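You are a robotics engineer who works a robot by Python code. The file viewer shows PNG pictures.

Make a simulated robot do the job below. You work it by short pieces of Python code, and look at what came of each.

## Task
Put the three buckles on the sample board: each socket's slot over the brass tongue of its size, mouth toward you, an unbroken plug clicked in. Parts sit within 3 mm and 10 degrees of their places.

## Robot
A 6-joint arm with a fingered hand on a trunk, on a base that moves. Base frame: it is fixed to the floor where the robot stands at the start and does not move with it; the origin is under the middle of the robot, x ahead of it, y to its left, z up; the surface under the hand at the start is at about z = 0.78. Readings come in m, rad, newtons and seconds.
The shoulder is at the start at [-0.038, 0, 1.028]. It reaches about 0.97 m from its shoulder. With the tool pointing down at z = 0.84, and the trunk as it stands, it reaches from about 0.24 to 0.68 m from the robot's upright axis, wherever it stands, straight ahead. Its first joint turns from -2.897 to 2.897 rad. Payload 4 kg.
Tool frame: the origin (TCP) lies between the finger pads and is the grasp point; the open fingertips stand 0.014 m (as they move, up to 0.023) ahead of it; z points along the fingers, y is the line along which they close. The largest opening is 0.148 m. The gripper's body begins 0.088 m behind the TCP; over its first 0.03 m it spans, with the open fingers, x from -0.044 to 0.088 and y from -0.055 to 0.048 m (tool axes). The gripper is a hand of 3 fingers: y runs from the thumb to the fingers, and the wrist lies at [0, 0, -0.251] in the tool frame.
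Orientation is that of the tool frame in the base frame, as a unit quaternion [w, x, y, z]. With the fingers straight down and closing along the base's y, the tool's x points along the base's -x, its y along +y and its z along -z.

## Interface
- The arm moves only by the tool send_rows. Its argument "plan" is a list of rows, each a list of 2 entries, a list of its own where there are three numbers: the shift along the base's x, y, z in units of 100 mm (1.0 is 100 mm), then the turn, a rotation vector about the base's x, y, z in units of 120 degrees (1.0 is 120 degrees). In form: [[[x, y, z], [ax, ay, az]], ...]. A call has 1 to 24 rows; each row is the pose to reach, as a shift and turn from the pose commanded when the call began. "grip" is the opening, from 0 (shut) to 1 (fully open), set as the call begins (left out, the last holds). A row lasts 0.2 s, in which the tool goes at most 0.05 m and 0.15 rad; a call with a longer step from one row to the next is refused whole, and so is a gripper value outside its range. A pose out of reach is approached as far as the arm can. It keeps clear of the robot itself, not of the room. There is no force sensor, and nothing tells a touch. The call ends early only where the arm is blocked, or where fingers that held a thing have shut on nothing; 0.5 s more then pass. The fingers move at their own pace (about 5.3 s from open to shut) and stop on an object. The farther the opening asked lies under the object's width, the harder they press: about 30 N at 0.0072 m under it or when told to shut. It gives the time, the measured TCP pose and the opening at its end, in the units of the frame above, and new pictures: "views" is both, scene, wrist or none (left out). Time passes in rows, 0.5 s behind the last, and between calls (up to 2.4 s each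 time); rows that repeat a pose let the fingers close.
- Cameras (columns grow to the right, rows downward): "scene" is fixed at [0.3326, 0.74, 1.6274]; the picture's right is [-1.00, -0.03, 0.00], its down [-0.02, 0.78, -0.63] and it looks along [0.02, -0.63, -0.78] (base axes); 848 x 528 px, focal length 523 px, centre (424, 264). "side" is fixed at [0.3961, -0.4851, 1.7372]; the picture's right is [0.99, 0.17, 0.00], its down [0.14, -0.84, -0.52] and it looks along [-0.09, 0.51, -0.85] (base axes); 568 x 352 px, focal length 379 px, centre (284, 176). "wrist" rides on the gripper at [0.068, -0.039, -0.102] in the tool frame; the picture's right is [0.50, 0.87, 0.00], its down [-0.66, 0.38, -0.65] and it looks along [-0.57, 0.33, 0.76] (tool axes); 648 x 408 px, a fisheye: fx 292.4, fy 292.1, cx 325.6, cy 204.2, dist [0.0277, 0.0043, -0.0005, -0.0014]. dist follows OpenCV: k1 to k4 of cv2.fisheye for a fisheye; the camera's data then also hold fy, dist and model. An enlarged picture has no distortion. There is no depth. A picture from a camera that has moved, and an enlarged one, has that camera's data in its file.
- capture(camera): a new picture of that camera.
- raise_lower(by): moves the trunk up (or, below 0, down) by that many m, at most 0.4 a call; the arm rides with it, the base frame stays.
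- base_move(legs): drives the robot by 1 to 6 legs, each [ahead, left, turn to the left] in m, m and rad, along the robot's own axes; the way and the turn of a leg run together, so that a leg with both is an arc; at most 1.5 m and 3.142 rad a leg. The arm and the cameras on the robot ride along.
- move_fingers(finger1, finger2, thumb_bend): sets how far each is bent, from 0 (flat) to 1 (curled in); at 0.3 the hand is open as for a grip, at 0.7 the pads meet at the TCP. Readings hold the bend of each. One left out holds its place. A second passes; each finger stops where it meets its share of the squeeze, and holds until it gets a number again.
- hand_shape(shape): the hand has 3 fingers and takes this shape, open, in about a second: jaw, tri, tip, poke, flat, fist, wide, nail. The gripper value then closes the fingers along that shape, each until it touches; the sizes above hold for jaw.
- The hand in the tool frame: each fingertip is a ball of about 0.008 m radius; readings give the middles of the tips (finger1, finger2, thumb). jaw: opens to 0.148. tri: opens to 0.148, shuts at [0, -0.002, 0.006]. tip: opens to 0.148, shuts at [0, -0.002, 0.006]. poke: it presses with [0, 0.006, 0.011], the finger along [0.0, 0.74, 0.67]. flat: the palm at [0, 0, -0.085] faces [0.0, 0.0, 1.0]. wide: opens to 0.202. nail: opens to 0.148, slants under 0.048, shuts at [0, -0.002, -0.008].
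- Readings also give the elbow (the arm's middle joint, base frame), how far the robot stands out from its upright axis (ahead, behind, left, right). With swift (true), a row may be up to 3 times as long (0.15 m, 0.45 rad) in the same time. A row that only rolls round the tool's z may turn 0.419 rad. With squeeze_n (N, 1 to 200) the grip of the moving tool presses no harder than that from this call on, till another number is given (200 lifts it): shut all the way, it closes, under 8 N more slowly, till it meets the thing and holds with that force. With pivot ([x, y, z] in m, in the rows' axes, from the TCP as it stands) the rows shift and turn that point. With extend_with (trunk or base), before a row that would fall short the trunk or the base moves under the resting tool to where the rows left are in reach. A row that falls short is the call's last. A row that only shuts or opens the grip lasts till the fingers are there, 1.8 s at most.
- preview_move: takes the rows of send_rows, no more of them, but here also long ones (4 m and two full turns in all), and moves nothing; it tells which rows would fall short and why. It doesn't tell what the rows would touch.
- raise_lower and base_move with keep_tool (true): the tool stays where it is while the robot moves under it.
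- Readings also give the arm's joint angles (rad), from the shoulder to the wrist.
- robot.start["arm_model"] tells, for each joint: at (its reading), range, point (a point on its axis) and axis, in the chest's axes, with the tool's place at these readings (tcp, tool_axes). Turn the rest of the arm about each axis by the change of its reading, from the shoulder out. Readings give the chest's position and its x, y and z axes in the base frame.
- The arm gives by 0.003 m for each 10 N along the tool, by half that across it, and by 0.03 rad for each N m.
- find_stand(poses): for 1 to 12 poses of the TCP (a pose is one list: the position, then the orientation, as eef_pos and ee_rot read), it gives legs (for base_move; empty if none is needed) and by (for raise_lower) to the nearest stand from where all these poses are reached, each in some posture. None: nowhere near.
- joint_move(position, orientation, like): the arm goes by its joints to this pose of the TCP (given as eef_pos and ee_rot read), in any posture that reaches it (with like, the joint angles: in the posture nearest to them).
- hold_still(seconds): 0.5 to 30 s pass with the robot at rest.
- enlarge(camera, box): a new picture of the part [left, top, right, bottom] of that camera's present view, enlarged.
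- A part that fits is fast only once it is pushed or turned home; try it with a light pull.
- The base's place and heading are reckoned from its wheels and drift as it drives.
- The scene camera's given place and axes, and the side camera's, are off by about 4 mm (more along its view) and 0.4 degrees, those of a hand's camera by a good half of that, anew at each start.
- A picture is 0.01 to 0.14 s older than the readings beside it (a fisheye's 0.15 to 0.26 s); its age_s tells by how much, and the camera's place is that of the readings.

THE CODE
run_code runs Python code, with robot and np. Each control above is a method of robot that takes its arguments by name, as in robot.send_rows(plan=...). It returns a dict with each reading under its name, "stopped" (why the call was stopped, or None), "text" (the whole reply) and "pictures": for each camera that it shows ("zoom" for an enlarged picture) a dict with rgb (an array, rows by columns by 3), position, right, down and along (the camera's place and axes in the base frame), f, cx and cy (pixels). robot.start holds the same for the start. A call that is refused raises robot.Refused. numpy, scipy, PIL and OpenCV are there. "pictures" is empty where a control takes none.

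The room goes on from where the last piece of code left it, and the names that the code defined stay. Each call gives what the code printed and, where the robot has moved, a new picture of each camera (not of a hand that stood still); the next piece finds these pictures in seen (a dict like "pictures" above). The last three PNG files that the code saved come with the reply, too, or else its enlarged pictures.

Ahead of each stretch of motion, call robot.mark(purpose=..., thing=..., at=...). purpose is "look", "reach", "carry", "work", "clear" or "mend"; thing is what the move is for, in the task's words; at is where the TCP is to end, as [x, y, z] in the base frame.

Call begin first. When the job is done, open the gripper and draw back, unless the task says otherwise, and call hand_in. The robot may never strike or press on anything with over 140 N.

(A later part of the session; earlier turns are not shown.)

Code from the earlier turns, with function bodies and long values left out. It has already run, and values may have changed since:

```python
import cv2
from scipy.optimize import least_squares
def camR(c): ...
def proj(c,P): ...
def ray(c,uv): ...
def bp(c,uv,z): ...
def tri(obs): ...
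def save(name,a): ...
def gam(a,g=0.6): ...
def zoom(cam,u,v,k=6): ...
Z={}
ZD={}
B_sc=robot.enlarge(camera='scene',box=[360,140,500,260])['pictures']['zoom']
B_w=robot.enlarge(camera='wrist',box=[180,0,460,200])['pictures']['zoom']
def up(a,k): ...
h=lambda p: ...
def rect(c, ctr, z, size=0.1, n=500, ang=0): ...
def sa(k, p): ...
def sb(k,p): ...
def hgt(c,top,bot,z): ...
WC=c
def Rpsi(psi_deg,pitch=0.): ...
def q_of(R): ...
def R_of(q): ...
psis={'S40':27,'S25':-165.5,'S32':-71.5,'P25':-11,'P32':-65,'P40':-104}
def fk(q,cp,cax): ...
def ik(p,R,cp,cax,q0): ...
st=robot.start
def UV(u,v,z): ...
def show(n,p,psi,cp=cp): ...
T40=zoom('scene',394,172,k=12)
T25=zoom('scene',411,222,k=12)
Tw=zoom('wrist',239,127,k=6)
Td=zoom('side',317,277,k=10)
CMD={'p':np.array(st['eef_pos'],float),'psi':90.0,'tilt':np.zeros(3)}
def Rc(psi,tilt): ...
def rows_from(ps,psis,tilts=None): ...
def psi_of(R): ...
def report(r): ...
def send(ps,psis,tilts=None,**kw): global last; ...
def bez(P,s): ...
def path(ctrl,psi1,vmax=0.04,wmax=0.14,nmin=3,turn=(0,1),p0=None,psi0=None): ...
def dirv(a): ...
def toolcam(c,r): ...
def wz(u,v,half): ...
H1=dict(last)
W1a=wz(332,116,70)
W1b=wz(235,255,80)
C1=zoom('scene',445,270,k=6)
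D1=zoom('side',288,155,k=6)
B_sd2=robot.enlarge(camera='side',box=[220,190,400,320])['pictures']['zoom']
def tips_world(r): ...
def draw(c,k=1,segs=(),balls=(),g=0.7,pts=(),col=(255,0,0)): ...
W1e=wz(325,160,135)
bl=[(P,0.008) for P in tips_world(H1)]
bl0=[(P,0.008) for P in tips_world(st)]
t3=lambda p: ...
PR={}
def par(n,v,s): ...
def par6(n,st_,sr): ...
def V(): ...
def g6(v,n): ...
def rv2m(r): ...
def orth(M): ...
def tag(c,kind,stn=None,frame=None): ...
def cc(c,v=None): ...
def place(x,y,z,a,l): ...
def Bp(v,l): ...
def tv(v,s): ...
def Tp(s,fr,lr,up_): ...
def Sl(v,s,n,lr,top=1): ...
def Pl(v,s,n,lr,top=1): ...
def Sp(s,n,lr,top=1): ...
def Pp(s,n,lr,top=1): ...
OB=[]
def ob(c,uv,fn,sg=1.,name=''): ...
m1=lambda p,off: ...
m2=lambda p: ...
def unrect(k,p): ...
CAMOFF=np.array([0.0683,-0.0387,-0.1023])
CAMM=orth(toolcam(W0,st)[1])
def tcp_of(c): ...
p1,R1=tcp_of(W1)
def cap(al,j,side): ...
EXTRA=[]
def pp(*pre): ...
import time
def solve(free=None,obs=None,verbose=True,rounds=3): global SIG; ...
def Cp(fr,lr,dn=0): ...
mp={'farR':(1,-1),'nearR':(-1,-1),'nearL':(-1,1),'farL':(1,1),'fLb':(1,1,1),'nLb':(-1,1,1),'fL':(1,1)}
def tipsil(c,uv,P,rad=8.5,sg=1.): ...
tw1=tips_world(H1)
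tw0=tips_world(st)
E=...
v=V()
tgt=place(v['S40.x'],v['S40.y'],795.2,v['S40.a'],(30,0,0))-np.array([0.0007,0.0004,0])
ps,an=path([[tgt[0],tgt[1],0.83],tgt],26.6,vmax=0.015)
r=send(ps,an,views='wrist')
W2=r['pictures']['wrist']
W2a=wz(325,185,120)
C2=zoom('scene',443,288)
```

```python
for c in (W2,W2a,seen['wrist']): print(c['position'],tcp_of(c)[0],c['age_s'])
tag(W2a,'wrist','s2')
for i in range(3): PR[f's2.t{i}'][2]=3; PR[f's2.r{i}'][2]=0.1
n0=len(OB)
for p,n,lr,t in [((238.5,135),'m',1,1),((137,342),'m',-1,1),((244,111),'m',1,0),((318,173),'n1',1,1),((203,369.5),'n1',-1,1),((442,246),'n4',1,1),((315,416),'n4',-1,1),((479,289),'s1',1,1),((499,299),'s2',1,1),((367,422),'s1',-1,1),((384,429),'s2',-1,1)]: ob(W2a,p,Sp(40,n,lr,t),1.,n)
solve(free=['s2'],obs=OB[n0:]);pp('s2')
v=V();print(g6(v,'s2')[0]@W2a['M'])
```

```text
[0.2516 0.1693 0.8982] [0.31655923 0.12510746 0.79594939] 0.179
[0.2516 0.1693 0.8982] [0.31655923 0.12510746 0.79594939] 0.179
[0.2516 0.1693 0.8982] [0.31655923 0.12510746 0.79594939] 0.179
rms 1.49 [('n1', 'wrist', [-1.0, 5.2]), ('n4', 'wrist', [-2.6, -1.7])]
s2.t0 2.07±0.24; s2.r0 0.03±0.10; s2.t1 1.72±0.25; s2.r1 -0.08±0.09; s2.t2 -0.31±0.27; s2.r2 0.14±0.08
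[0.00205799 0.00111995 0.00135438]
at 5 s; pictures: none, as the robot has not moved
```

```python
from scipy.ndimage import map_coordinates, gaussian_filter1d
D2=zoom('side',288,160,k=6); tag(D2,'side'); tag(C2,'scene')
def blob(c,uv,R=12):
    g=c['rgb'].astype(float).mean(2); u,v=uv
    for _ in range(3):
        Y,X=np.mgrid[0:g.shape[0],0:g.shape[1]]; m=np.hypot(X+.5-u,Y+.5-v)<R; lo,hi=np.percentile(g[m],[5,90]); w=np.clip(((lo+hi)/2-g)/(hi-lo)*4+.5,0,1)*m
        u,v=(w*(X+.5)).sum()/w.sum(),(w*(Y+.5)).sum()/w.sum()
    return np.array([u,v])
v=V(); dl=np.array([0.0022,0.002,-0.059]); L=[]
for c1,c2,al,sd in [(C1,C2,-90,1),(C1,C2,150,-1),(D1,D2,-90,-1),(D1,D2,150,1)]:
    P=cap(al,'d',sd)(v); R_=12 if c1 is C1 else 9
    a=blob(c1,proj(cc(c1),P)[0],R_); b=blob(c2,proj(cc(c2),P+dl)[0],R_); L.append((cc(c2),P,b-(a-proj(cc(c1),P)[0])))
s=least_squares(lambda d:np.concatenate([proj(c,P+d/1000)[0]-b for c,P,b in L]),dl*1000); print(s.x,s.fun.round(1))
v=V()
save('a.png',np.hstack([gam(rect(cc(c),place(v['S40.x'],v['S40.y'],0,v['S40.a'],(30,0,0)),(v['zt']+v['H40'])/1000,0.07,700,np.radians(v['S40.a']))) for c in (W1a,W2a)]))
save('b.png',np.vstack([np.hstack([gam(rect(cc(Z[k]),place(v[k+'.x'],v[k+'.y'],0,v[k+'.a'],(30 if k[0]=='S' else 10,0,0)),(v['zt']+v['H'+k[1:]])/1000,0.07,560,np.radians(v[k+'.a']))) for k in ks]) for ks in (['S25','S32','S40'],['P25','P32','P40'])]))
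```

```text
[  1.21112472   2.26584409 -58.69599855] [ 0.1 -0.3  0.1  0.3 -0.1  0.1  0.4 -0.1]
at 5 s; pictures: a.png, b.png
```

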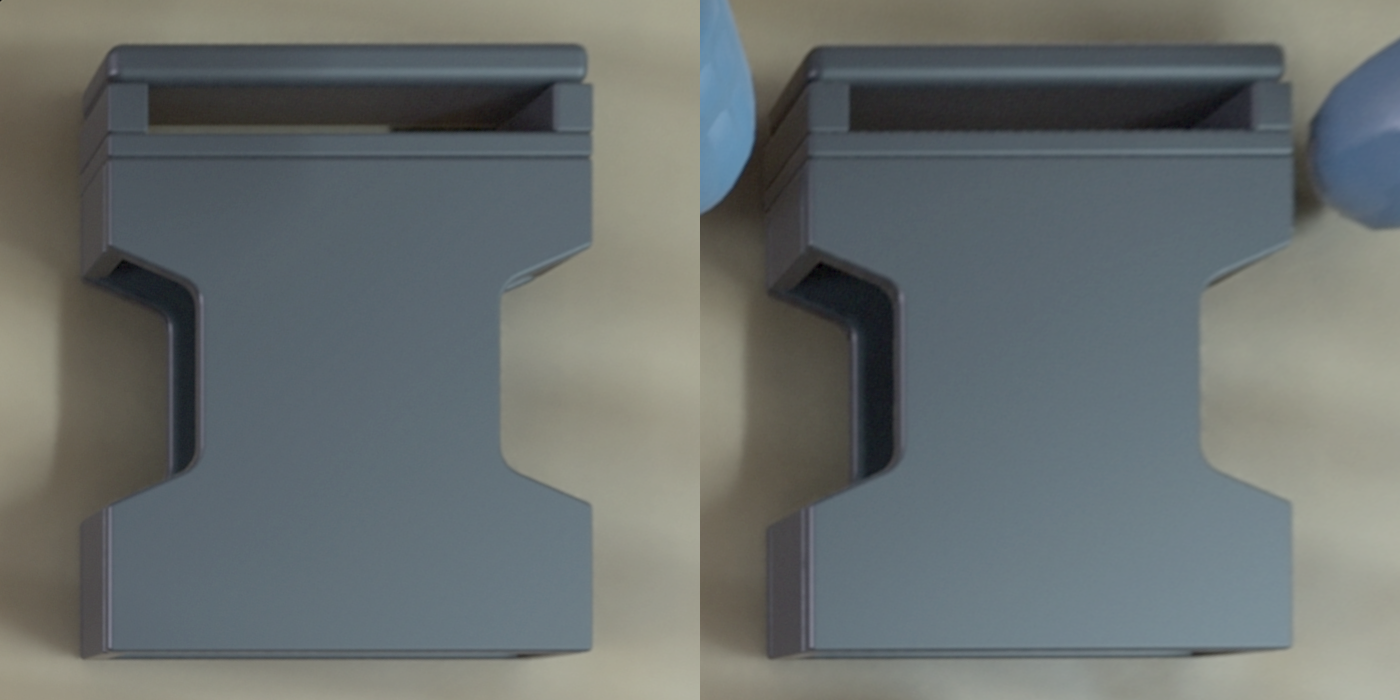

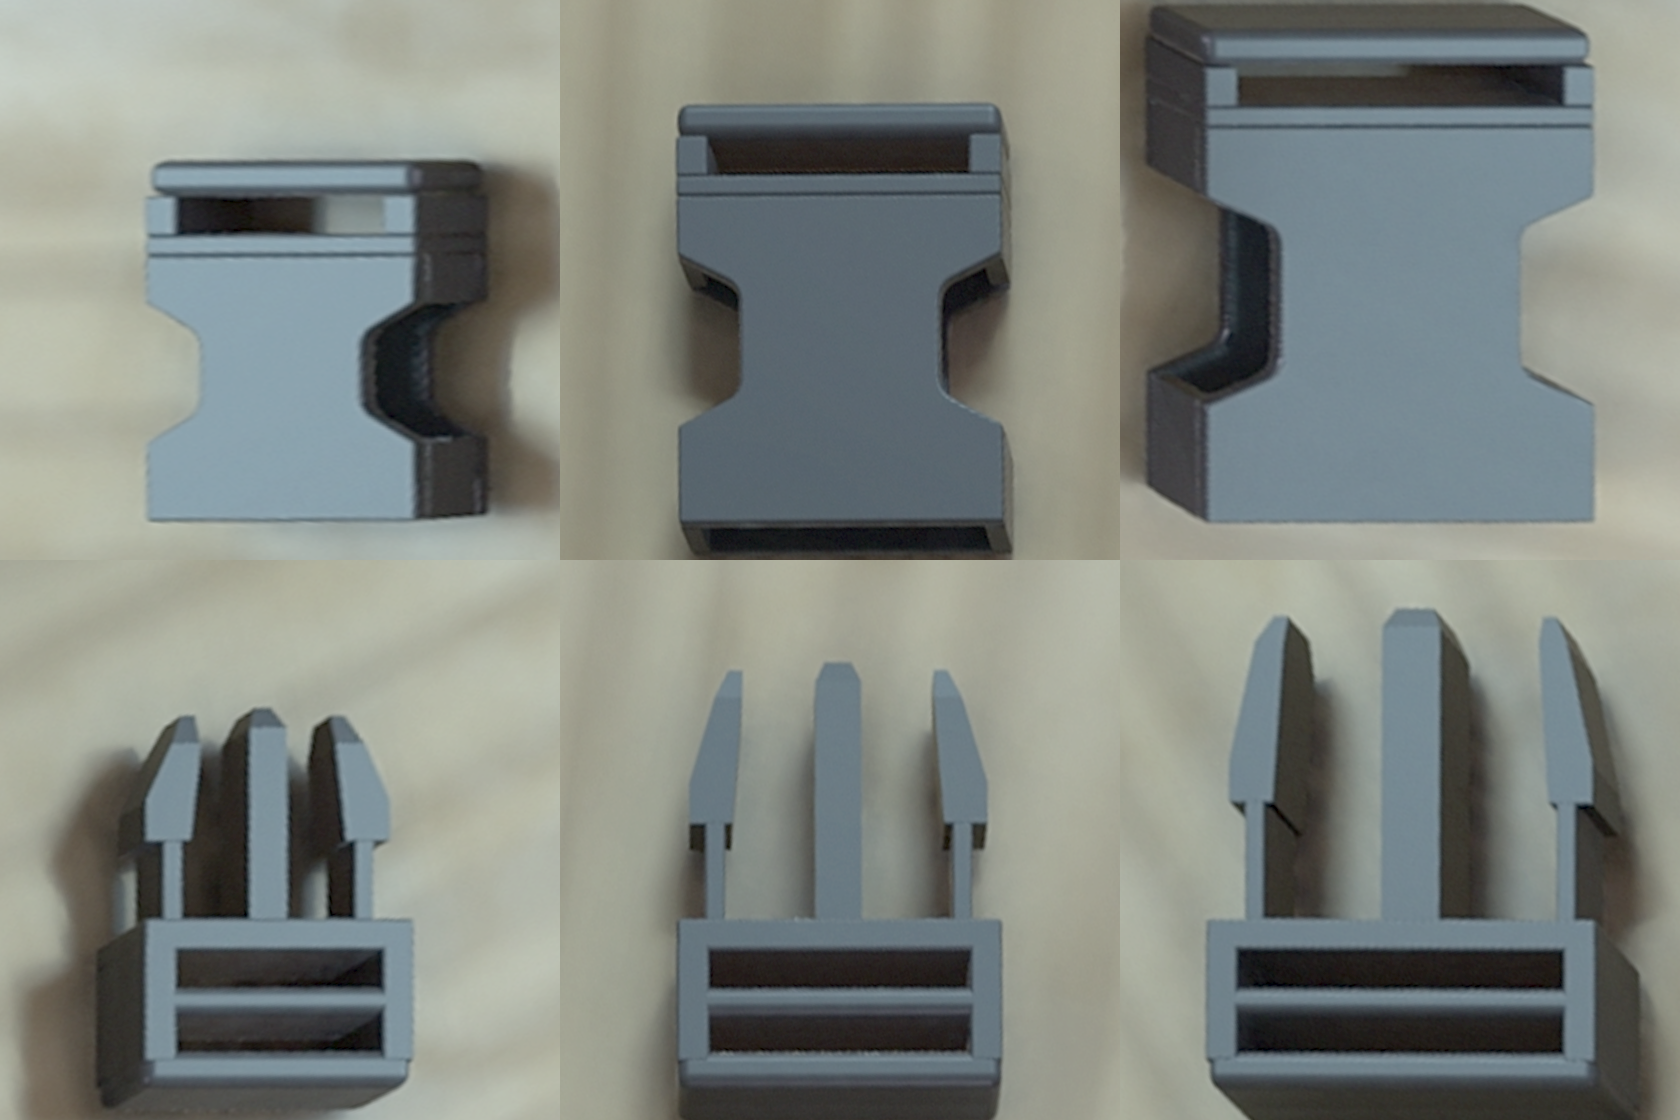

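```python
W2b=wz(235,310,55); tag(W2b,'wrist','s2')
r=send([CMD['p']]*2,[CMD['psi']]*2,grip=0.355,squeeze_n=15,views='wrist')
W3a=wz(325,185,120); C3=zoom('scene',443,288); D3=zoom('side',288,160)
save('a.png',gam(W3a['rgb'],.7)); save('b.png',np.hstack([gam(C3['rgb'],.7)[:,200:700],gam(up(D3['rgb'],1.5),.7)[:,150:700]]))
```

```text
t 6.6 stopped None pos [0.3183 0.126  0.7959] err mm [0.8 1.  0.7] psi 26.5 rot err deg [-0.16 -0.04 -0.1 ]
 width 0.0532 bend [0.56, 0.56, 0.56] tips [[0.0304, 0.0161, 0.006], [-0.0306, 0.0157, 0.0053], [0.0001, -0.0332, 0.0061]]
 q [-20.  16.   0. 129.  -9.  25.   2.] chest [-0.0665, 0.0001, 1.0338] base [-0.0019, -0.0007, -0.001]
at 7 s; pictures: scene, wrist, side, a.png, b.png
```

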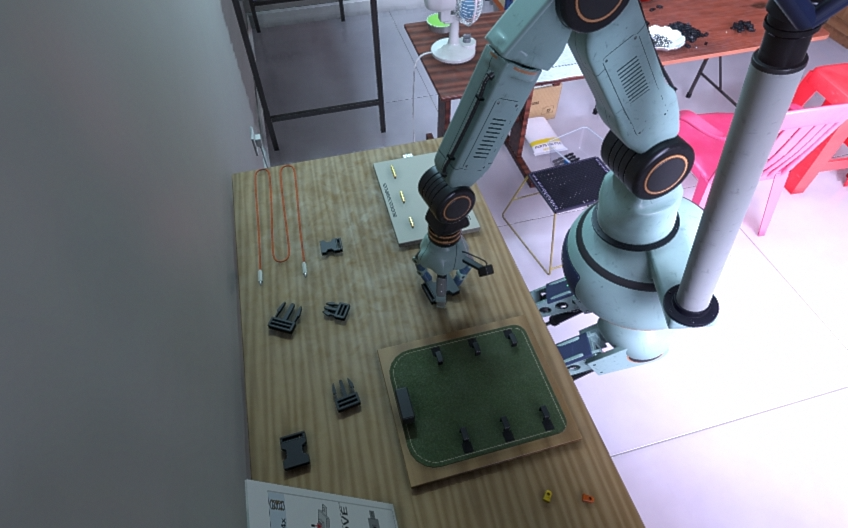

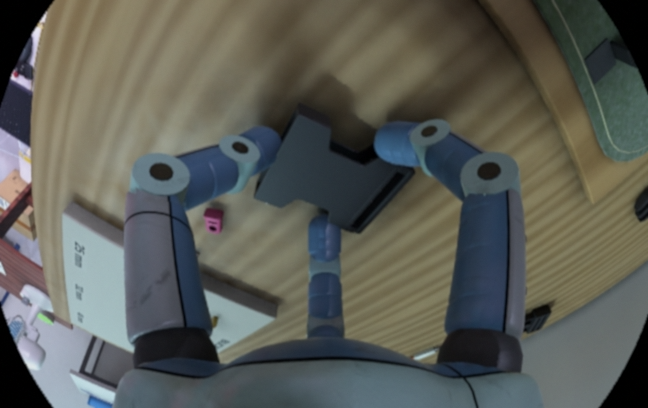

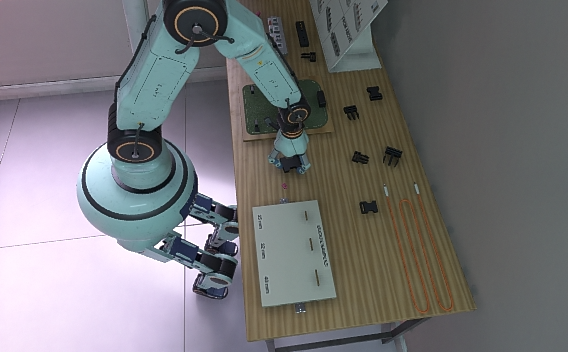

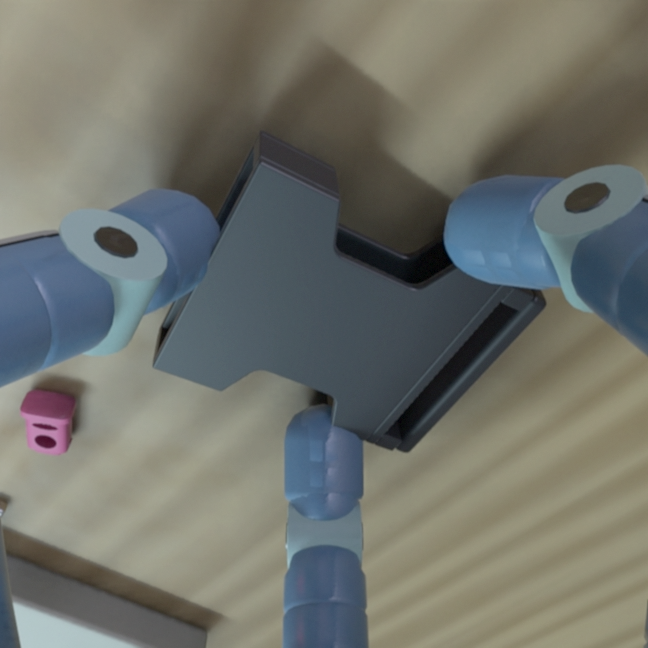

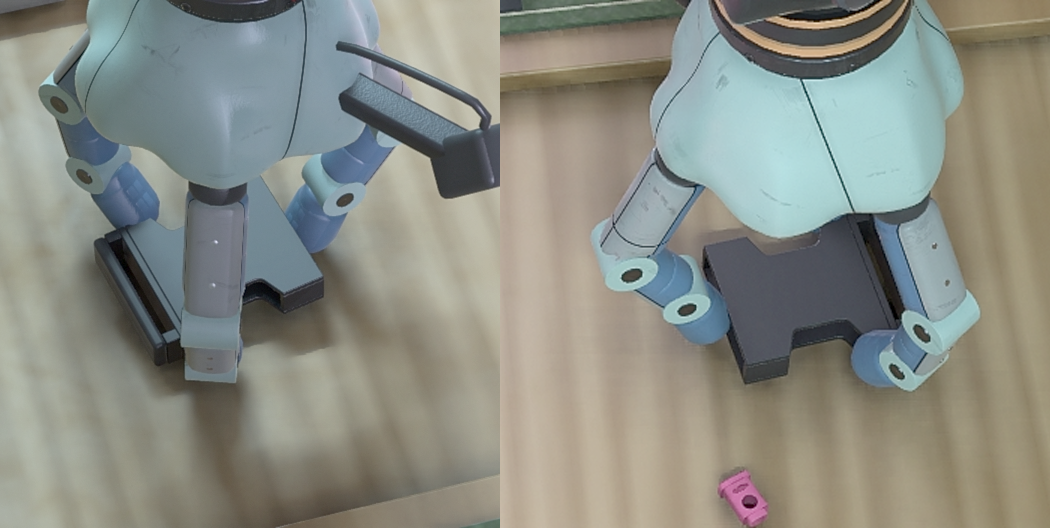

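```python
for s,nd in [(25,6.7),(32,8.0),(40,9.2)]: par(f'nd{s}',nd,1)
par('ns',0.5,0.2);par('bar',4.2,1)
def prism(out,H,caml,skip_bottom=()):
    # out: list of (name,p,q) going so that the outward normal is to the right of p->q ; returns silhouette edges
    E=[]
    for n,p,q in out:
        d=np.array(q)-p; nr=np.array([d[1],-d[0]]); facing=nr@(caml[:2]-np.array(p))>0
        if not facing: E.append((n+'t',(*p,H),(*q,H),1))
        elif n not in skip_bottom: E.append((n+'b',(*p,0),(*q,0),1))
    return E
def sock_edges(v,s):
    W=v[f'W{s}']/2;H=v[f'H{s}'];n1=v[f'n1{s}'];n4=v[f'n4{s}'];d=v[f'nd{s}'];k=v['ns']*d;s1=v[f's1{s}'];s2=s1+v['sw'];L=s2+v['bar'];sl=v[f'sl{s}']/2
    O=[('r0',(0,-W),(n1,-W)),('r1',(n1,-W),(n1+k*.8,-W+d*.8)),('r2',(n1+k+1.5,-W+d),(n4-k-1.5,-W+d)),('r3',(n4-k*.8,-W+d*.8),(n4,-W)),('r4',(n4,-W),(s2,-W)),
       ('l4',(s2,W),(n4,W)),('l3',(n4,W),(n4-k*.8,W-d*.8)),('l2',(n4-k-1.5,W-d),(n1+k+1.5,W-d)),('l1',(n1+k*.8,W-d*.8),(n1,W)),('l0',(n1,W),(0,W)),('m',(0,W),(0,-W))]
    E={}
    for n,p,q in O: E[n+'t']=((*p,H),(*q,H),'far'); E[n+'b']=((*p,0),(*q,0),'near')
    E['bart']=((L-.3,-W+2,H-.4),(L-.3,W-2,H-.4),'far');E['barb']=((L-.3,-W+2,.4),(L-.3,W-2,.4),'near')
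    E['s1']=((s1,sl,H),(s1,-sl,H),'any');E['sl']=((s2,sl,H),(s1,sl,H),'any');E['sr']=((s1,-sl,H),(s2,-sl,H),'any')
    return E
for s,cw,bw_,b0 in [(25,2.3,15.3,9.7),(32,2.9,18.7,12.2),(40,3.6,22.5,15)]: par(f'cw{s}',cw,1);par(f'hw{s}',bw_,1);par(f'hb{s}',b0,2)
par('pz',1.8,1);par('pr',21,1)
def plug_edges(v,s):
    W=v[f'W{s}']/2;H=v[f'H{s}'];sl=v[f'sl{s}']/2;w1=v['pw1'];w2=v['pw2'];cw=v[f'cw{s}'];pp_=v[f'pp{s}'];z=v['pz'];L=v['pr']
    E={}
    for n,p,q in [('r',(-w2,-W),(0,-W)),('l',(0,W),(-w2,W)),('f1',(0,-W+7.5),(0,-cw-1)),('f2',(0,cw+1),(0,W-7.5))]: E[n+'t']=((*p,H),(*q,H),'far'); E[n+'b']=((*p,0),(*q,0),'near')
    E['bt']=((-L+.3,W-2,H-.4),(-L+.3,-W+2,H-.4),'far');E['bb']=((-L+.3,W-2,.4),(-L+.3,-W+2,.4),'near')
    for n,p,q in [('cr',(5,-cw),(pp_-3,-cw)),('cl',(pp_-3,cw),(5,cw))]: E[n+'t']=((*p,H-z),(*q,H-z),'far'); E[n+'b']=((*p,z),(*q,z),'near')
    E['w1']=((-w1,-sl,H),(-w1,sl,H),'any');E['wl']=((-w1,sl,H),(-w2,sl,H),'any');E['wr']=((-w2,-sl,H),(-w1,-sl,H),'any')
    return E
def board_edges(v,s=None):
    E={}
    for s in (25,32,40):
        u=v[f'tdu{s}'];c=tv(v,s);a=v['tt']/2;b=v[f'tl{s}']/2
        for n,p,q in [('r',(u-a,c-b),(u+a,c-b)),('f',(u+a,c-b),(u+a,c+b)),('l',(u+a,c+b),(u-a,c+b)),('n',(u-a,c+b),(u-a,c-b))]:
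            E[f'T{s}{n}t']=((*p,v['th']),(*q,v['th']),'steep');E[f'T{s}{n}b']=((*p,0),(*q,0),'near')
    f,n_,l,r_=v['bf'],-v['bn'],v['bo']+v['bw'],v['bo']-v['bw']
    for n,p,q in [('r',(n_,r_),(f,r_)),('f',(f,r_),(f,l)),('l',(f,l),(n_,l)),('n',(n_,l),(n_,r_))]: E['E'+n]=((*p,-.5),(*q,-.5),'far-')
    return E
def pose(v,k):
    if k=='B': return np.array([v['B.x'],v['B.y'],v['zt']+v['bt']]),rv2m([0,0,np.radians(v['B.a'])])
    if k+'.z' in v: return np.array([v[k+'.x'],v[k+'.y'],v[k+'.z']]),rv2m([0,0,np.radians(v[k+'.a'])])@rv2m(np.radians([v[k+'.roll'],v[k+'.pitch'],0]))
    return np.array([v[k+'.x'],v[k+'.y'],v['zt']]),rv2m([0,0,np.radians(v[k+'.a'])])
def edges_of(v,k): return board_edges(v) if k=='B' else (sock_edges if k[0]=='S' else plug_edges)(v,int(k[1:3]))
def wedges(v,k,names=None):
    t,R=pose(v,k);E=edges_of(v,k)
    return {n:((R@e[0]+t)/1000,(R@e[1]+t)/1000) for n,e in E.items() if names is None or n in names}
def visible(c,v,k):
    t,R=pose(v,k);cl=R.T@(cc(c,v)['position']*1000-t);out=[]
    for n,(p,q,m) in edges_of(v,k).items():
        d=np.array(q)-p;nr=np.array([d[1],-d[0],0]);nr/=np.linalg.norm(nr);e=cl-(np.array(p)+q)/2;sl=(nr@e)/e[2]
        if m=='any' or (m[:3]=='far' and sl<0) or (m=='near' and sl>0.02) or (m=='steep' and -0.55<sl<0): out.append((n,-1 if m[-1]=='-' else 1))
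    return out
def fmask(c):
    a=cv2.GaussianBlur(c['rgb'],(0,0),1.5).astype(float); r_,g_,b_=a[...,0],a[...,1],a[...,2]
    m=((b_-r_)>28)&((b_-r_)/(b_+1)>0.33)
    return cv2.dilate(cv2.morphologyEx(m.astype(np.uint8),cv2.MORPH_OPEN,np.ones((7,7),np.uint8)),np.ones((9,9),np.uint8))>0
def find(c,k,R=6,skip=(),only=None,sg=0.6,thr=2.5,mask=None):
    v=V();kc=cc(c,v);WE=wedges(v,k);Hh,Ww=c['rgb'].shape[:2];out=[]
    if 'g' not in c: a=255*(c['rgb']/255.)**.7; c['g']=a.mean(2); c['gb']=a[...,2]; c['fm']=fmask(c) if c['kind']=='wrist' else np.zeros((Hh,Ww),bool)
    for n,pol in visible(c,v,k):
        if any(n.startswith(s) for s in skip) or (only and not any(n.startswith(s) for s in only)): continue
        p,q=WE[n]; T=np.linspace(0,1,400); P=p+T[:,None]*(q-p); dep=(P-kc['position'])@kc['along']; uv=proj(kc,P)
        ok=(dep>0.02)&(uv[:,0]>R+3)&(uv[:,0]<Ww-R-3)&(uv[:,1]>R+3)&(uv[:,1]<Hh-R-3)
        if ok.sum()<5: continue
        T=T[ok];uv=uv[ok];cl=np.r_[0,np.cumsum(np.linalg.norm(np.diff(uv,axis=0),axis=1))]
        if cl[-1]<9: continue
        T=np.interp(np.linspace(3,cl[-1]-3,int(np.clip(cl[-1]/4,3,50))),cl,T);P=p+T[:,None]*(q-p);uv=proj(kc,P)
        tg=proj(kc,P+(q-p)*1e-4)-uv;tg/=np.linalg.norm(tg,axis=1)[:,None];nr=np.c_[-tg[:,1],tg[:,0]]
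        o=np.arange(-R-2,R+2.01,0.25);pr=0;G=c['gb'] if k=='B' else c['g']
        for dt in (-1.5,0,1.5):
            X=uv[:,None]+tg[:,None]*dt+nr[:,None]*o[None,:,None]-.5; pr=pr+map_coordinates(G,[X[...,1],X[...,0]],order=1,mode='nearest')/3
        gr=gaussian_filter1d(pr,3,axis=1,order=1)*4*pol; gr[:,:8]=0;gr[:,-8:]=0
        i=gr.argmax(1);off=o[i];m=gr.max(1);e=uv+nr*off[:,None]
        fm=c['fm'] if mask is None else (c['fm']|mask)
        good=(m>thr)&(np.abs(off)<R-.3)&~fm[e[:,1].astype(int),e[:,0].astype(int)]
        if good.sum()<3: continue
        idx=np.where(good)[0];best=None
        for a_ in idx[::max(1,len(idx)//8)]:
            for b_ in idx[::-max(1,len(idx)//8)]:
                if b_<=a_: continue
                sl=(off[b_]-off[a_])/(b_-a_)
                if abs(sl)*len(T)>0.06*cl[-1]+1: continue
                inl=idx[np.abs(off[idx]-off[a_]-sl*(idx-a_))<0.7]
                if best is None or len(inl)>len(best): best=inl
        if best is None or len(best)<max(3,0.25*len(T)): continue
        out.append(dict(c=c,k=k,n=n,T=T[best],uv=e[best],nr=nr[best],w=1/(sg*np.sqrt(max(1,len(best)/3)))))
    return out
EO={}
def esolve(free,eo,obs=(),rounds=3,verbose=True,extra=None):
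    names=[n for n in PR if free is None or any(n.startswith(f) for f in free)]
    v=V(); pri=np.array([PR[n][1] for n in names]); sg=np.array([PR[n][2] for n in names]); w=np.ones(len(eo)); wo=np.ones(len(obs))
    extra=EXTRA if extra is None else extra
    grp={}
    for i,e in enumerate(eo): grp.setdefault(id(e['c']),[e['c'],[],[]])[1].append(i)
    for i,o in enumerate(obs): grp.setdefault(id(o[0]),[o[0],[],[]])[2].append(i)
    ks={e['k'] for e in eo}
    def parts(x):
        v.update(zip(names,x)); WE={k:wedges(v,k) for k in ks}; A=[None]*len(eo);B=[None]*len(obs)
        for c,ie,io in grp.values():
            kc=cc(c,v);Ps=[]
            for i in ie: e=eo[i];p,q=WE[e['k']][e['n']];Ps.append(p+e['T'][:,None]*(q-p))
            for i in io: Ps.append(obs[i][2](v)[None])
            uv=proj(kc,np.vstack(Ps));j=0
            for i in ie: e=eo[i];n=len(e['T']);A[i]=((uv[j:j+n]-e['uv'])*e['nr']).sum(1);j+=n
            for i in io: B[i]=(uv[j]-obs[i][1])/obs[i][3];j+=1
        return A,B
    def f(x):
        A,B=parts(x); return np.concatenate([a*e['w']*ww for a,e,ww in zip(A,eo,w)]+[b*ww for b,ww in zip(B,wo)]+[np.atleast_1d(e(v)) for e in extra]+[(x-pri)/sg])
    x=np.array([PR[n][0] for n in names])
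    for it in range(rounds+1):
        r0=f(x);J=np.array([(f(x+np.eye(len(x))[i]*1e-3)-r0)/1e-3 for i in range(len(x))]).T
        for _ in range(2): x=x-np.linalg.lstsq(J,f(x),rcond=None)[0]
        A,B=parts(x);rr=np.array([np.sqrt((a**2).mean()) for a in A])
        if it<rounds: w=1/np.sqrt(1+(rr/(1.0 if it else 2.0))**2); wo=np.array([1/np.sqrt(1+(b@b)/4) for b in B])
    for n,a in zip(names,x): PR[n][0]=float(a)
    SIG.update(zip(names,np.sqrt(np.diag(np.linalg.inv(J.T@J)))))
    if verbose: print(len(eo),'edges, median',np.median(rr).round(2),[(e['k'],e['n'],e['c']['stn'] or e['c']['kind'],round(float(a.mean()),1)) for e,a,r_ in zip(eo,A,rr) if r_>1.3])
def over(c,ks,eo=(),k=1,g=.7):
    v=V();segs=[]
    for kk in ks: WE=wedges(v,kk);segs+=[WE[n] for n,_ in visible(c,v,kk) if min((WE[n][0]-c['position'])@c['along'],(WE[n][1]-c['position'])@c['along'])>0.01]
    im=draw(cc(c),k,segs=segs,g=g)
    for e in eo:
        if e['c'] is c:
            for p in e['uv']: cv2.circle(im,tuple(int(x*k) for x in p),1,(0,255,0),-1)
    return im
def free6(k,x,y,z,a,roll=0,pitch=0,sz=10,sr=10):
    for n,val,s in [('x',x,20),('y',y,20),('z',z,sz),('a',a,10),('roll',roll,sr),('pitch',pitch,sr)]: par(f'{k}.{n}',val,s)
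for s_ in ('s0','s1','s2'):
    for i in range(3): PR[f'{s_}.t{i}'][2]=0.8; PR[f'{s_}.r{i}'][2]=0.15
tag(W2a,'wrist','s2')
todo=[(W1a,'S40'),(W2a,'S40'),(D1,'S40')]+[(Z[k],k) for k in psis]+[(ZD[k],k) for k in psis if k!='S40']+[(c,'B') for c in (B_sc,B_sd2,B_w,Tw,Td,T40,T25,W1b,W2b)]
def refind(R=4):
    for c,k in todo: EO[id(c),k]=find(c,k,R=R)
    return [e for L in EO.values() for e in L]
t_=time.time();eo=refind(5);esolve(None,eo,OB,rounds=2);print(time.time()-t_)
pp('scene','side','wrist','s0','s1','s2','b','B','t','W','H','n','sl','sw','p','cw','S','P')
save('a.png',np.hstack([over(W1a,['S40'],eo),over(W2a,['S40'],eo)]))
save('b.png',np.vstack([np.hstack([over(Z[k],[k],eo)[64:464,174:674] for k in ks]) for ks in (['S25','S32','S40'],['P25','P32','P40'])]))
```

```text
193 edges, median 0.28 [('S40', 's1', 's1', 3.6), ('S32', 'mt', 'side', -3.1), ('P25', 'bt', 'side', 2.2), ('P32', 'bt', 'side', -3.4), ('P40', 'crb', 'side', -1.8), ('B', 'T40nt', 'scene', 4.5), ('B', 'T40nb', 'side', 4.1)]
2.4994349479675293
scene.t0 -2.52±1.55; scene.r0 -0.28±0.04; scene.t1 0.94±0.73; scene.r1 0.01±0.08; scene.t2 -3.47±2.44; scene.r2 0.09±0.10; side.t0 0.38±1.51; side.r0 0.00±0.04; side.t1 3.11±0.84; side.r1 0.21±0.08; side.t2 2.46±2.59; side.r2 0.09±0.11; wrist.t0 -1.04±0.63; wrist.r0 -0.08±0.10; wrist.t1 2.05±0.56; wrist.r1 0.09±0.12; wrist.t2 -3.37±0.73; wrist.r2 0.06±0.12; s0.t0 0.13±0.67; s0.r0 0.01±0.11; s0.t1 -0.50±0.65; s0.r1 -0.08±0.11; s0.t2 0.51±0.64; s0.r2 0.01±0.09; s1.t0 -1.44±0.53; s1.r0 0.03±0.10; s1.t1 -0.11±0.52; s1.r1 0.20±0.10; s1.t2 -0.11±0.50; s1.r2 -0.10±0.09; bt 13.80±0.16; B.x 409.48±0.55; B.y -118.47±0.63; B.a 16.98±0.13; tt 3.72±0.05; th 9.20±0.11; bf 39.31±0.12; bn 143.08±0.36; bw 134.21±0.32; tl25 24.38±0.24; tl32 31.26±0.39; tl40 39.54±0.12; tdv25 -2.92±1.96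; tdu25 0.12±0.07; tdv32 0.00±0.00; tdu32 -0.00±0.00; tdv40 -3.19±1.96; tdu40 -0.05±0.08; W25 33.73±0.13; H25 10.58±0.11; n125 10.04±0.14; n425 27.18±0.15; s125 35.79±0.14; sl25 25.94±0.12; pl25 20.00±3.00; pp25 28.01±3.98; S25.x 575.62±0.65; S25.y 27.20±0.61; S25.a -165.13±0.17; W32 40.62±0.12; H32 11.51±0.15; n132 11.66±0.13; n432 33.25±0.15; s132 43.13±0.16; sl32 32.96±0.11; pl32 20.00±3.00; pp32 33.14±3.98; S32.x 543.57±0.98; S32.y 479.77±1.00; S32.a -71.20±0.14; W40 48.66±0.13; H40 12.27±0.09; n140 14.71±0.08; n440 40.85±0.12; s140 52.27±0.15; sl40 40.74±0.11; pl40 20.00±3.00; pp40 42.91±3.93; S40.x 290.76±0.28; S40.y 111.85±0.22; S40.a 26.52±0.13; sw 4.73±0.10; P25.x 519.28±0.56; P25.y 183.99±0.50; P25.a -11.97±0.30; P32.x 480.53±0.71; P32.y 361.90±0.70; P32.a -65.26±0.20; P40.x 616.91±0.76; P40.y 211.58±0.72; P40.a -105.30±0.21; pw1 3.63±0.08; pw2 16.80±1.95; tiph 1.50±1.50; bo -5.14±0.22; s2.t0 1.21±0.53; s2.r0 -0.07±0.10; s2.t1 0.82±0.53; s2.r1 -0.09±0.10; s2.t2 -0.74±0.52; s2.r2 0.11±0.09; nd25 6.69±0.10; nd32 7.99±0.10; nd40 9.28±0.05; ns 0.44±0.01; bar 4.60±0.10; cw25 3.23±0.26; cw32 2.91±0.11; cw40 4.14±0.13; pz 2.57±0.28; pr 20.56±0.11
at 7 s; pictures: a.png, b.png
```

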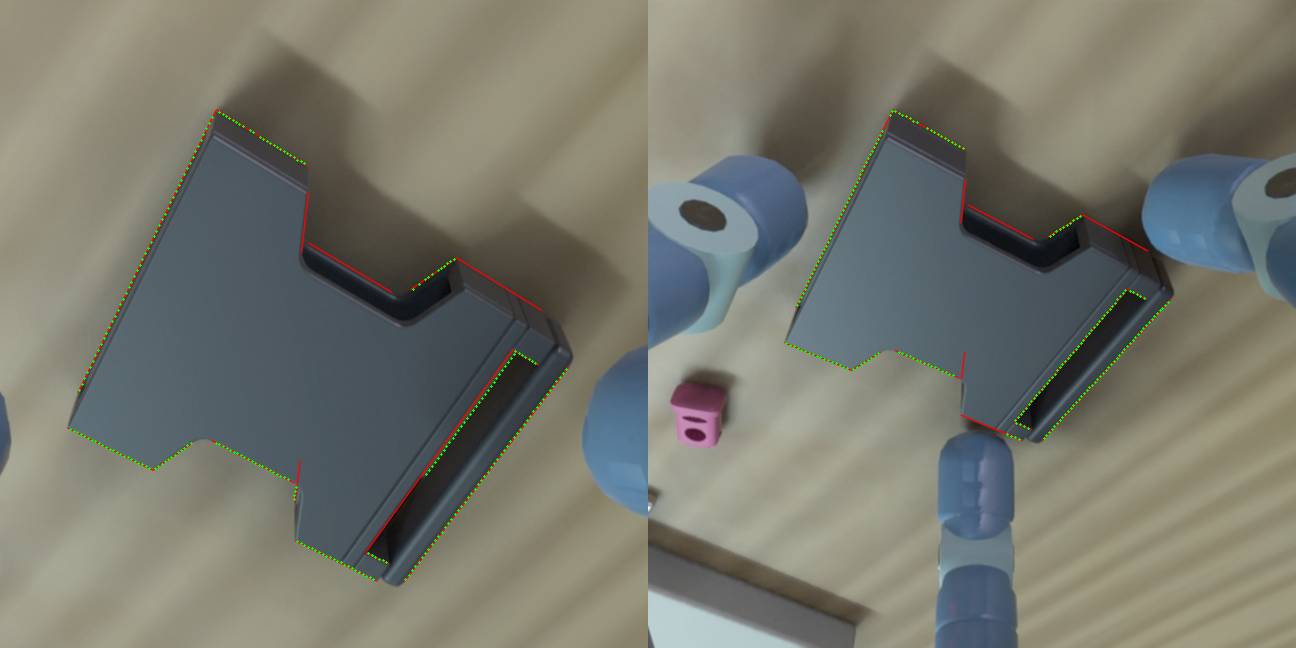

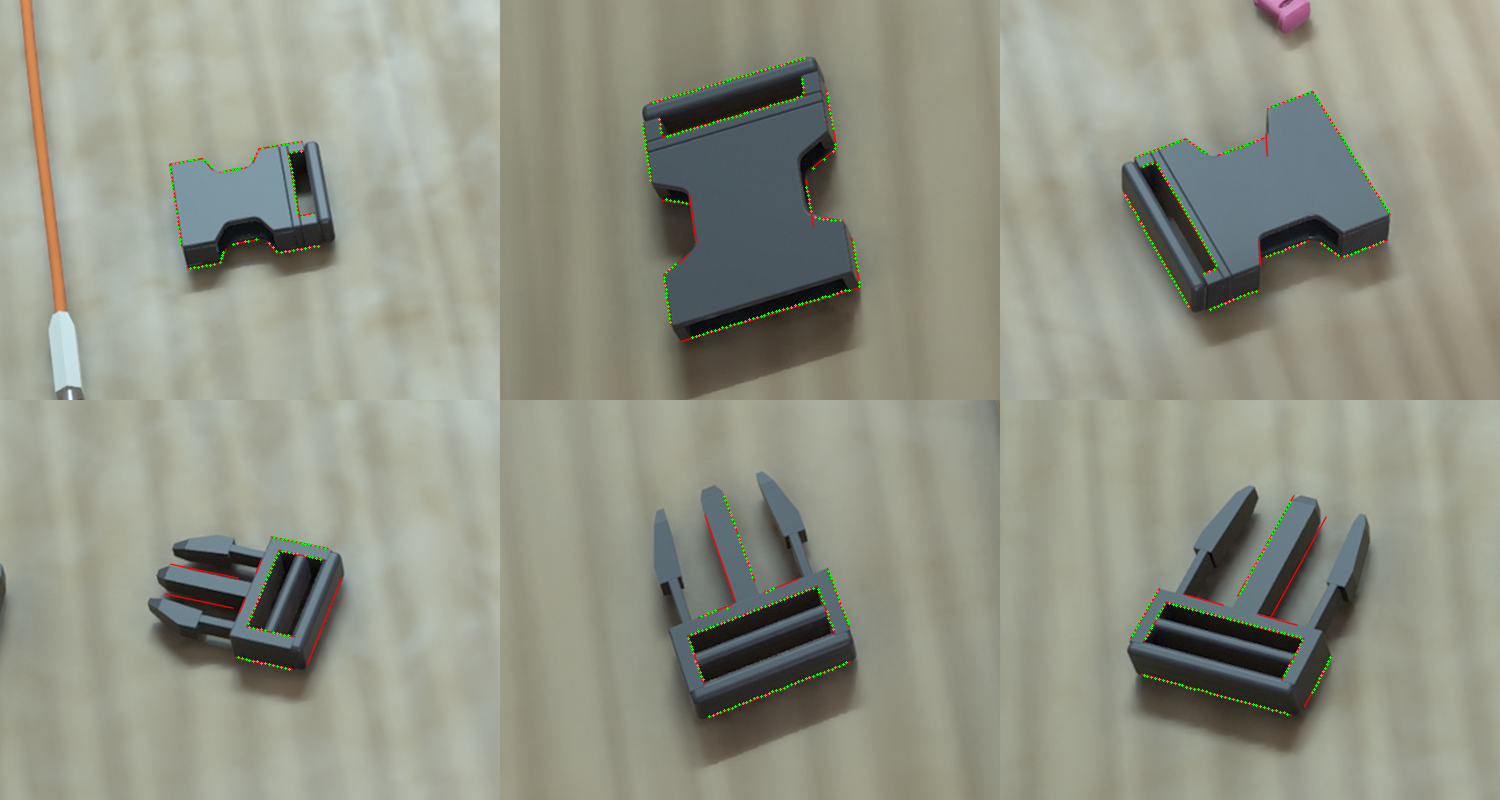

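```python
def tag(c,kind,stn=None,frame=None):
    c['kind']=kind;c['stn']=stn;c['M']=orth(camR(c));c['frame']=frame
    if stn and f'{stn}.t0' not in PR: par6(stn,0.9,0.15)
    return c
tag(W3a,'wrist','s3');tag(C3,'scene');tag(D3,'side')
def Lp(k,n,lr,top=1):
    def f(v):
        t,R=pose(v,k); return (R@np.array((Sl if k[0]=='S' else Pl)(v,int(k[1:3]),n,lr,top))+t)/1000
    return f
v=V();free6('S40a',v['S40.x']+3,v['S40.y']+2,781,26.5)
o=[(W3a,np.array(p),Lp('S40a',n,lr,t),2.,n) for p,n,lr,t in [((259,161),'m',1,1),((153,367),'m',-1,1),((261,129),'m',1,0),((221,391),'n1',-1,1),((333,423),'n4',-1,1),((500,302),'s1',1,1)]]
o+=[(W3a,np.array((207,629)),Cp(1,1,1),2.,'c')]
solve(free=['S40a','s3'],obs=o)
for R in (6,3):
    eo=find(W3a,'S40a',R)+find(C3,'S40a',R)+find(D3,'S40a',R); esolve(['S40a','s3'],eo,o[-1:])
pp('S40a','s3')
def true_tcp(c):
    v=V(); k=cc(c); t,r=g6(v,'wrist'); M=rv2m(r)@camR(k); p=k['position']-t@M; R=M.T@CAMM; return p-R@CAMOFF,R
for c in (W1a,W2a,W3a): print(true_tcp(c)[0].round(4))
t,R=pose(V(),'S40a');p,Rt=true_tcp(W3a)
print('tips in socket frame',(((np.array(last['fingertips'])@Rt.T+p)*1000-t)@R).round(1))
save('a.png',np.hstack([over(W3a,['S40a'],eo)[:528],over(C3,['S40a'],eo)[:,200:650]]))
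```

```text
rms 0.67 []
30 edges, median 0.27 [('S40a', 'barb', 'scene', 5.9), ('S40a', 'bart', 'side', -4.9), ('S40a', 'sl', 'side', -6.0)]
33 edges, median 0.26 [('S40a', 'l4t', 'side', 1.3)]
s3.t0 0.68±0.31; s3.r0 -0.10±0.12; s3.t1 -1.12±0.30; s3.r1 0.07±0.12; s3.t2 0.30±0.18; s3.r2 0.14±0.11; S40a.x 292.92±0.07; S40a.y 114.19±0.07; S40a.z 784.01±0.12; S40a.a 26.69±0.10; S40a.roll -0.09±0.17; S40a.pitch 3.83±0.17
[0.3156 0.123  0.8548]
[0.3173 0.1258 0.7971]
[0.3165 0.1262 0.7956]
tips in socket frame [[ 42.3  30.4   8.5]
 [ 41.5 -30.6   9.1]
 [ -7.1   0.4   4.9]]
at 7 s; pictures: a.png
```

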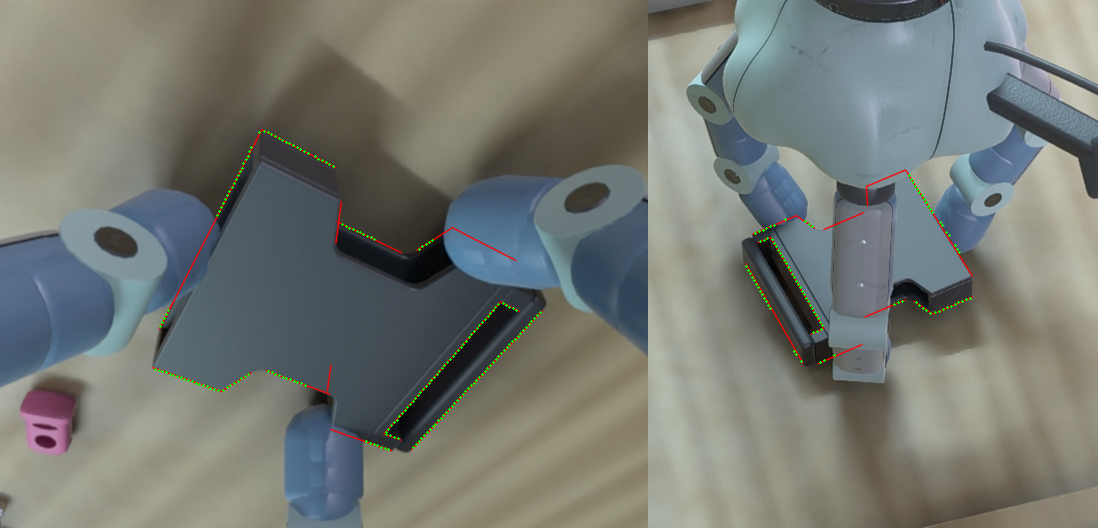

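```python
W3b=wz(325,185,120);print(W3a['position'],W3b['position'])
def flow(a,b,u,v,hw=30):
    A=a['rgb'][v-hw:v+hw,u-hw:u+hw].mean(2).astype(np.float32);B=b['rgb'][v-hw:v+hw,u-hw:u+hw].mean(2).astype(np.float32)
    M=np.eye(2,3,dtype=np.float32);cv2.findTransformECC(A,B,M,cv2.MOTION_TRANSLATION);return M[:,2]
print(flow(W3a,W3b,48,425),flow(W3a,W3b,165,360))
v=V()
def sock_goal(s,dz=0,du=0):
    v=V(); return Bp(v,(v[f'tdu{s}']-v[f's1{s}']-v['sw']/2+du,tv(v,s),dz))
print([sock_goal(s).round(4) for s in (25,32,40)])
```

```text
[0.2513 0.1693 0.8986] [0.2513 0.1693 0.8986]
[ 0.00945238 -0.0063793 ] [-0.00117642  0.02804045]
[array([ 0.3489, -0.0504,  0.7938]), array([ 0.366 , -0.1318,  0.7938]), array([ 0.3832, -0.2195,  0.7938])]
at 7 s; pictures: 063_zoom.png
```

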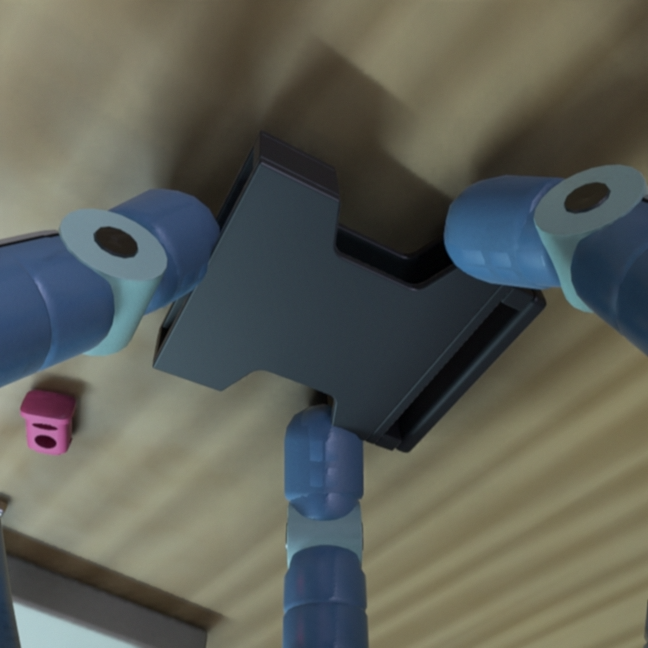

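```python
def slot_pt(k):
    v=V();s=int(k[1:3]);t,R=pose(v,k);return (R@np.array([v[f's1{s}']+v['sw']/2,0,3.5])+t)/1000
def tongue_pt(s,dz): v=V(); return Bp(v,(v[f'tdu{s}'],tv(v,s),3.5+dz))
def wrap(a): return (a+180)%360-180
def cmd_for(pt_now,pt_goal,dpsi):
    return pt_goal+rv2m([0,0,np.radians(dpsi)])@(CMD['p']-pt_now), CMD['psi']+dpsi
tgt,psi=cmd_for(slot_pt('S40a'),tongue_pt(40,17),v['B.a']-v['S40a.a']);print(tgt,psi)
p0=CMD['p']
ps,an=path([p0+[0,0,0.06],p0+[0.01,-0.03,0.10],tgt+[-0.01,0.03,0.07],tgt+[0,0,0.04],tgt],psi,vmax=0.03)
print(np.array(ps).round(3)[[0,1,2,3,4,-4,-3,-2,-1]])
robot.mark(purpose='carry',thing='40 mm socket',at=[float(tgt[0]),float(tgt[1]),float(tgt[2]-0.017)])
r=send(ps,an)
```

```text
[ 0.40911623 -0.21300234  0.8256421 ] 16.89525705498014
[[ 0.318  0.125  0.805]
 [ 0.319  0.12   0.824]
 [ 0.324  0.101  0.846]
 [ 0.331  0.076  0.859]
 [ 0.339  0.049  0.868]
 [ 0.399 -0.177  0.865]
 [ 0.406 -0.202  0.852]
 [ 0.409 -0.212  0.835]
 [ 0.409 -0.213  0.826]]
t 8.8 stopped stopped in row 9: the held thing left the tool; the commanded pose is now the measured one pos [ 0.3679 -0.0607  0.879 ] err mm [-41.2 152.3  53.4] psi 21.35 rot err deg [0.3  0.21 4.45]
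 width 0.0513 bend [0.56, 0.56, 0.56] tips [[0.0292, 0.0166, 0.0063], [-0.0283, 0.0164, 0.0061], [0.0005, -0.0328, 0.0058]]
 q [  9.   9.   0. 121.   3.  40. -32.] chest [-0.0663, -0.0002, 1.0338] base [-0.0019, -0.0007, -0.001]
t: 8.8
eef_pos: [0.3679, -0.0607, 0.879]
ee_rot: [-0.003, 0.564, 0.826, 0.001]
width: 0.0513
shape: jaw
bend: [0.56, 0.56, 0.56]
fingertips: [[0.0292, 0.0166, 0.0063], [-0.0283, 0.0164, 0.0061], [0.0005, -0.0328, 0.0058]]
joint angles: [0.161, 0.15, 0.0, 2.107, 0.051, 0.705, -0.567]
elbow: [0.1216, -0.0142, 1.3681]
joints allow a turn about the tool's z of: [3.491, -2.443]
trunk travel left (down, up): [-0.179, 0.138]
robot x, y, heading: [-0.0019, -0.0007, -0.001]
stands out: [0.428, 0.312, 0.342, 0.26]
chest position: [-0.0663, -0.0002, 1.0338]
chest axes: [[0.9825, 0.0001, -0.1864], [0.0, 1.0, 0.0003], [0.1864, -0.0003, 0.9825]]
stopped in row 9: the held thing left the tool; the commanded pose is now the measured one
at 9 s; pictures: scene, wrist, side
```

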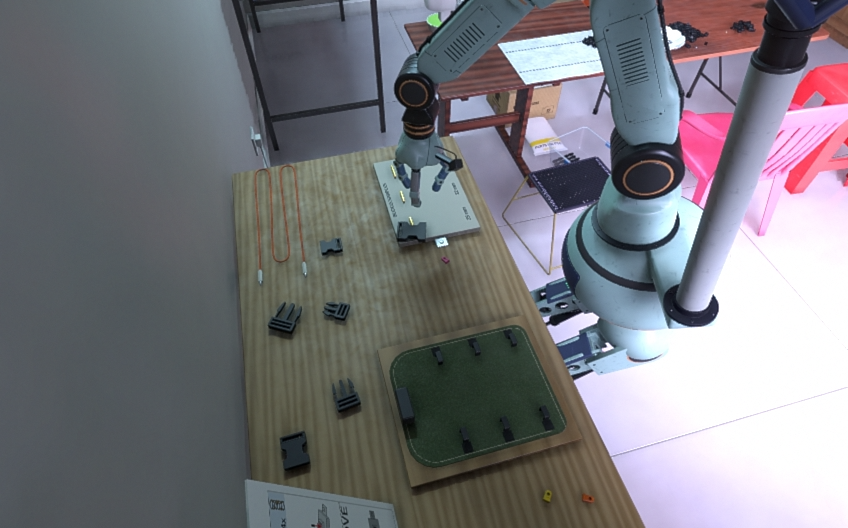

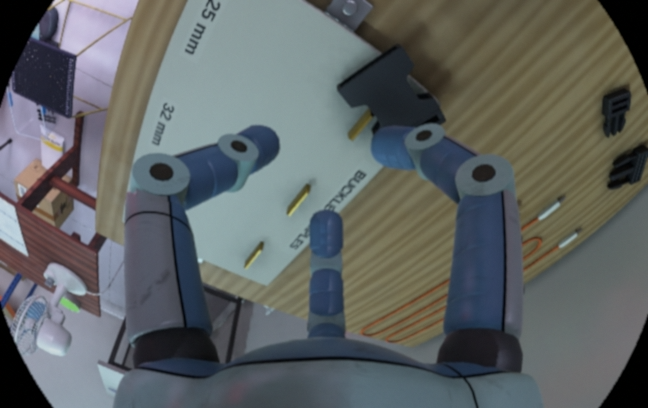

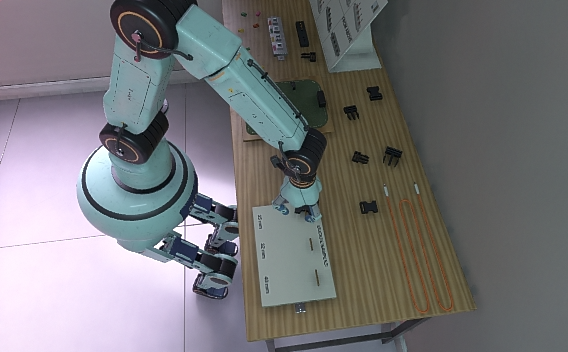

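```python
CMD['p']=np.array(last['eef_pos']);Rm=R_of(last['ee_rot']);CMD['psi']=psi_of(Rm);CMD['tilt']=(Rm*Rpsi(CMD['psi']).inv()).as_rotvec()
C4=tag(zoom('scene',412,222),'scene');D4=tag(zoom('side',303,215),'side');W4a=tag(wz(390,95,75),'wrist','s4');W4b=tag(wz(285,220,70),'wrist','s4');W4=tag(seen['wrist'],'wrist','s4')
save('a.png',up(gam(C4['rgb'],.7),2));save('b.png',np.hstack([gam(W4a['rgb'],.7),over(W4b,['B'])]));save('c.png',up(gam(D4['rgb'],.7),2))
```

```text
at 9 s; pictures: a.png, b.png, c.png
```

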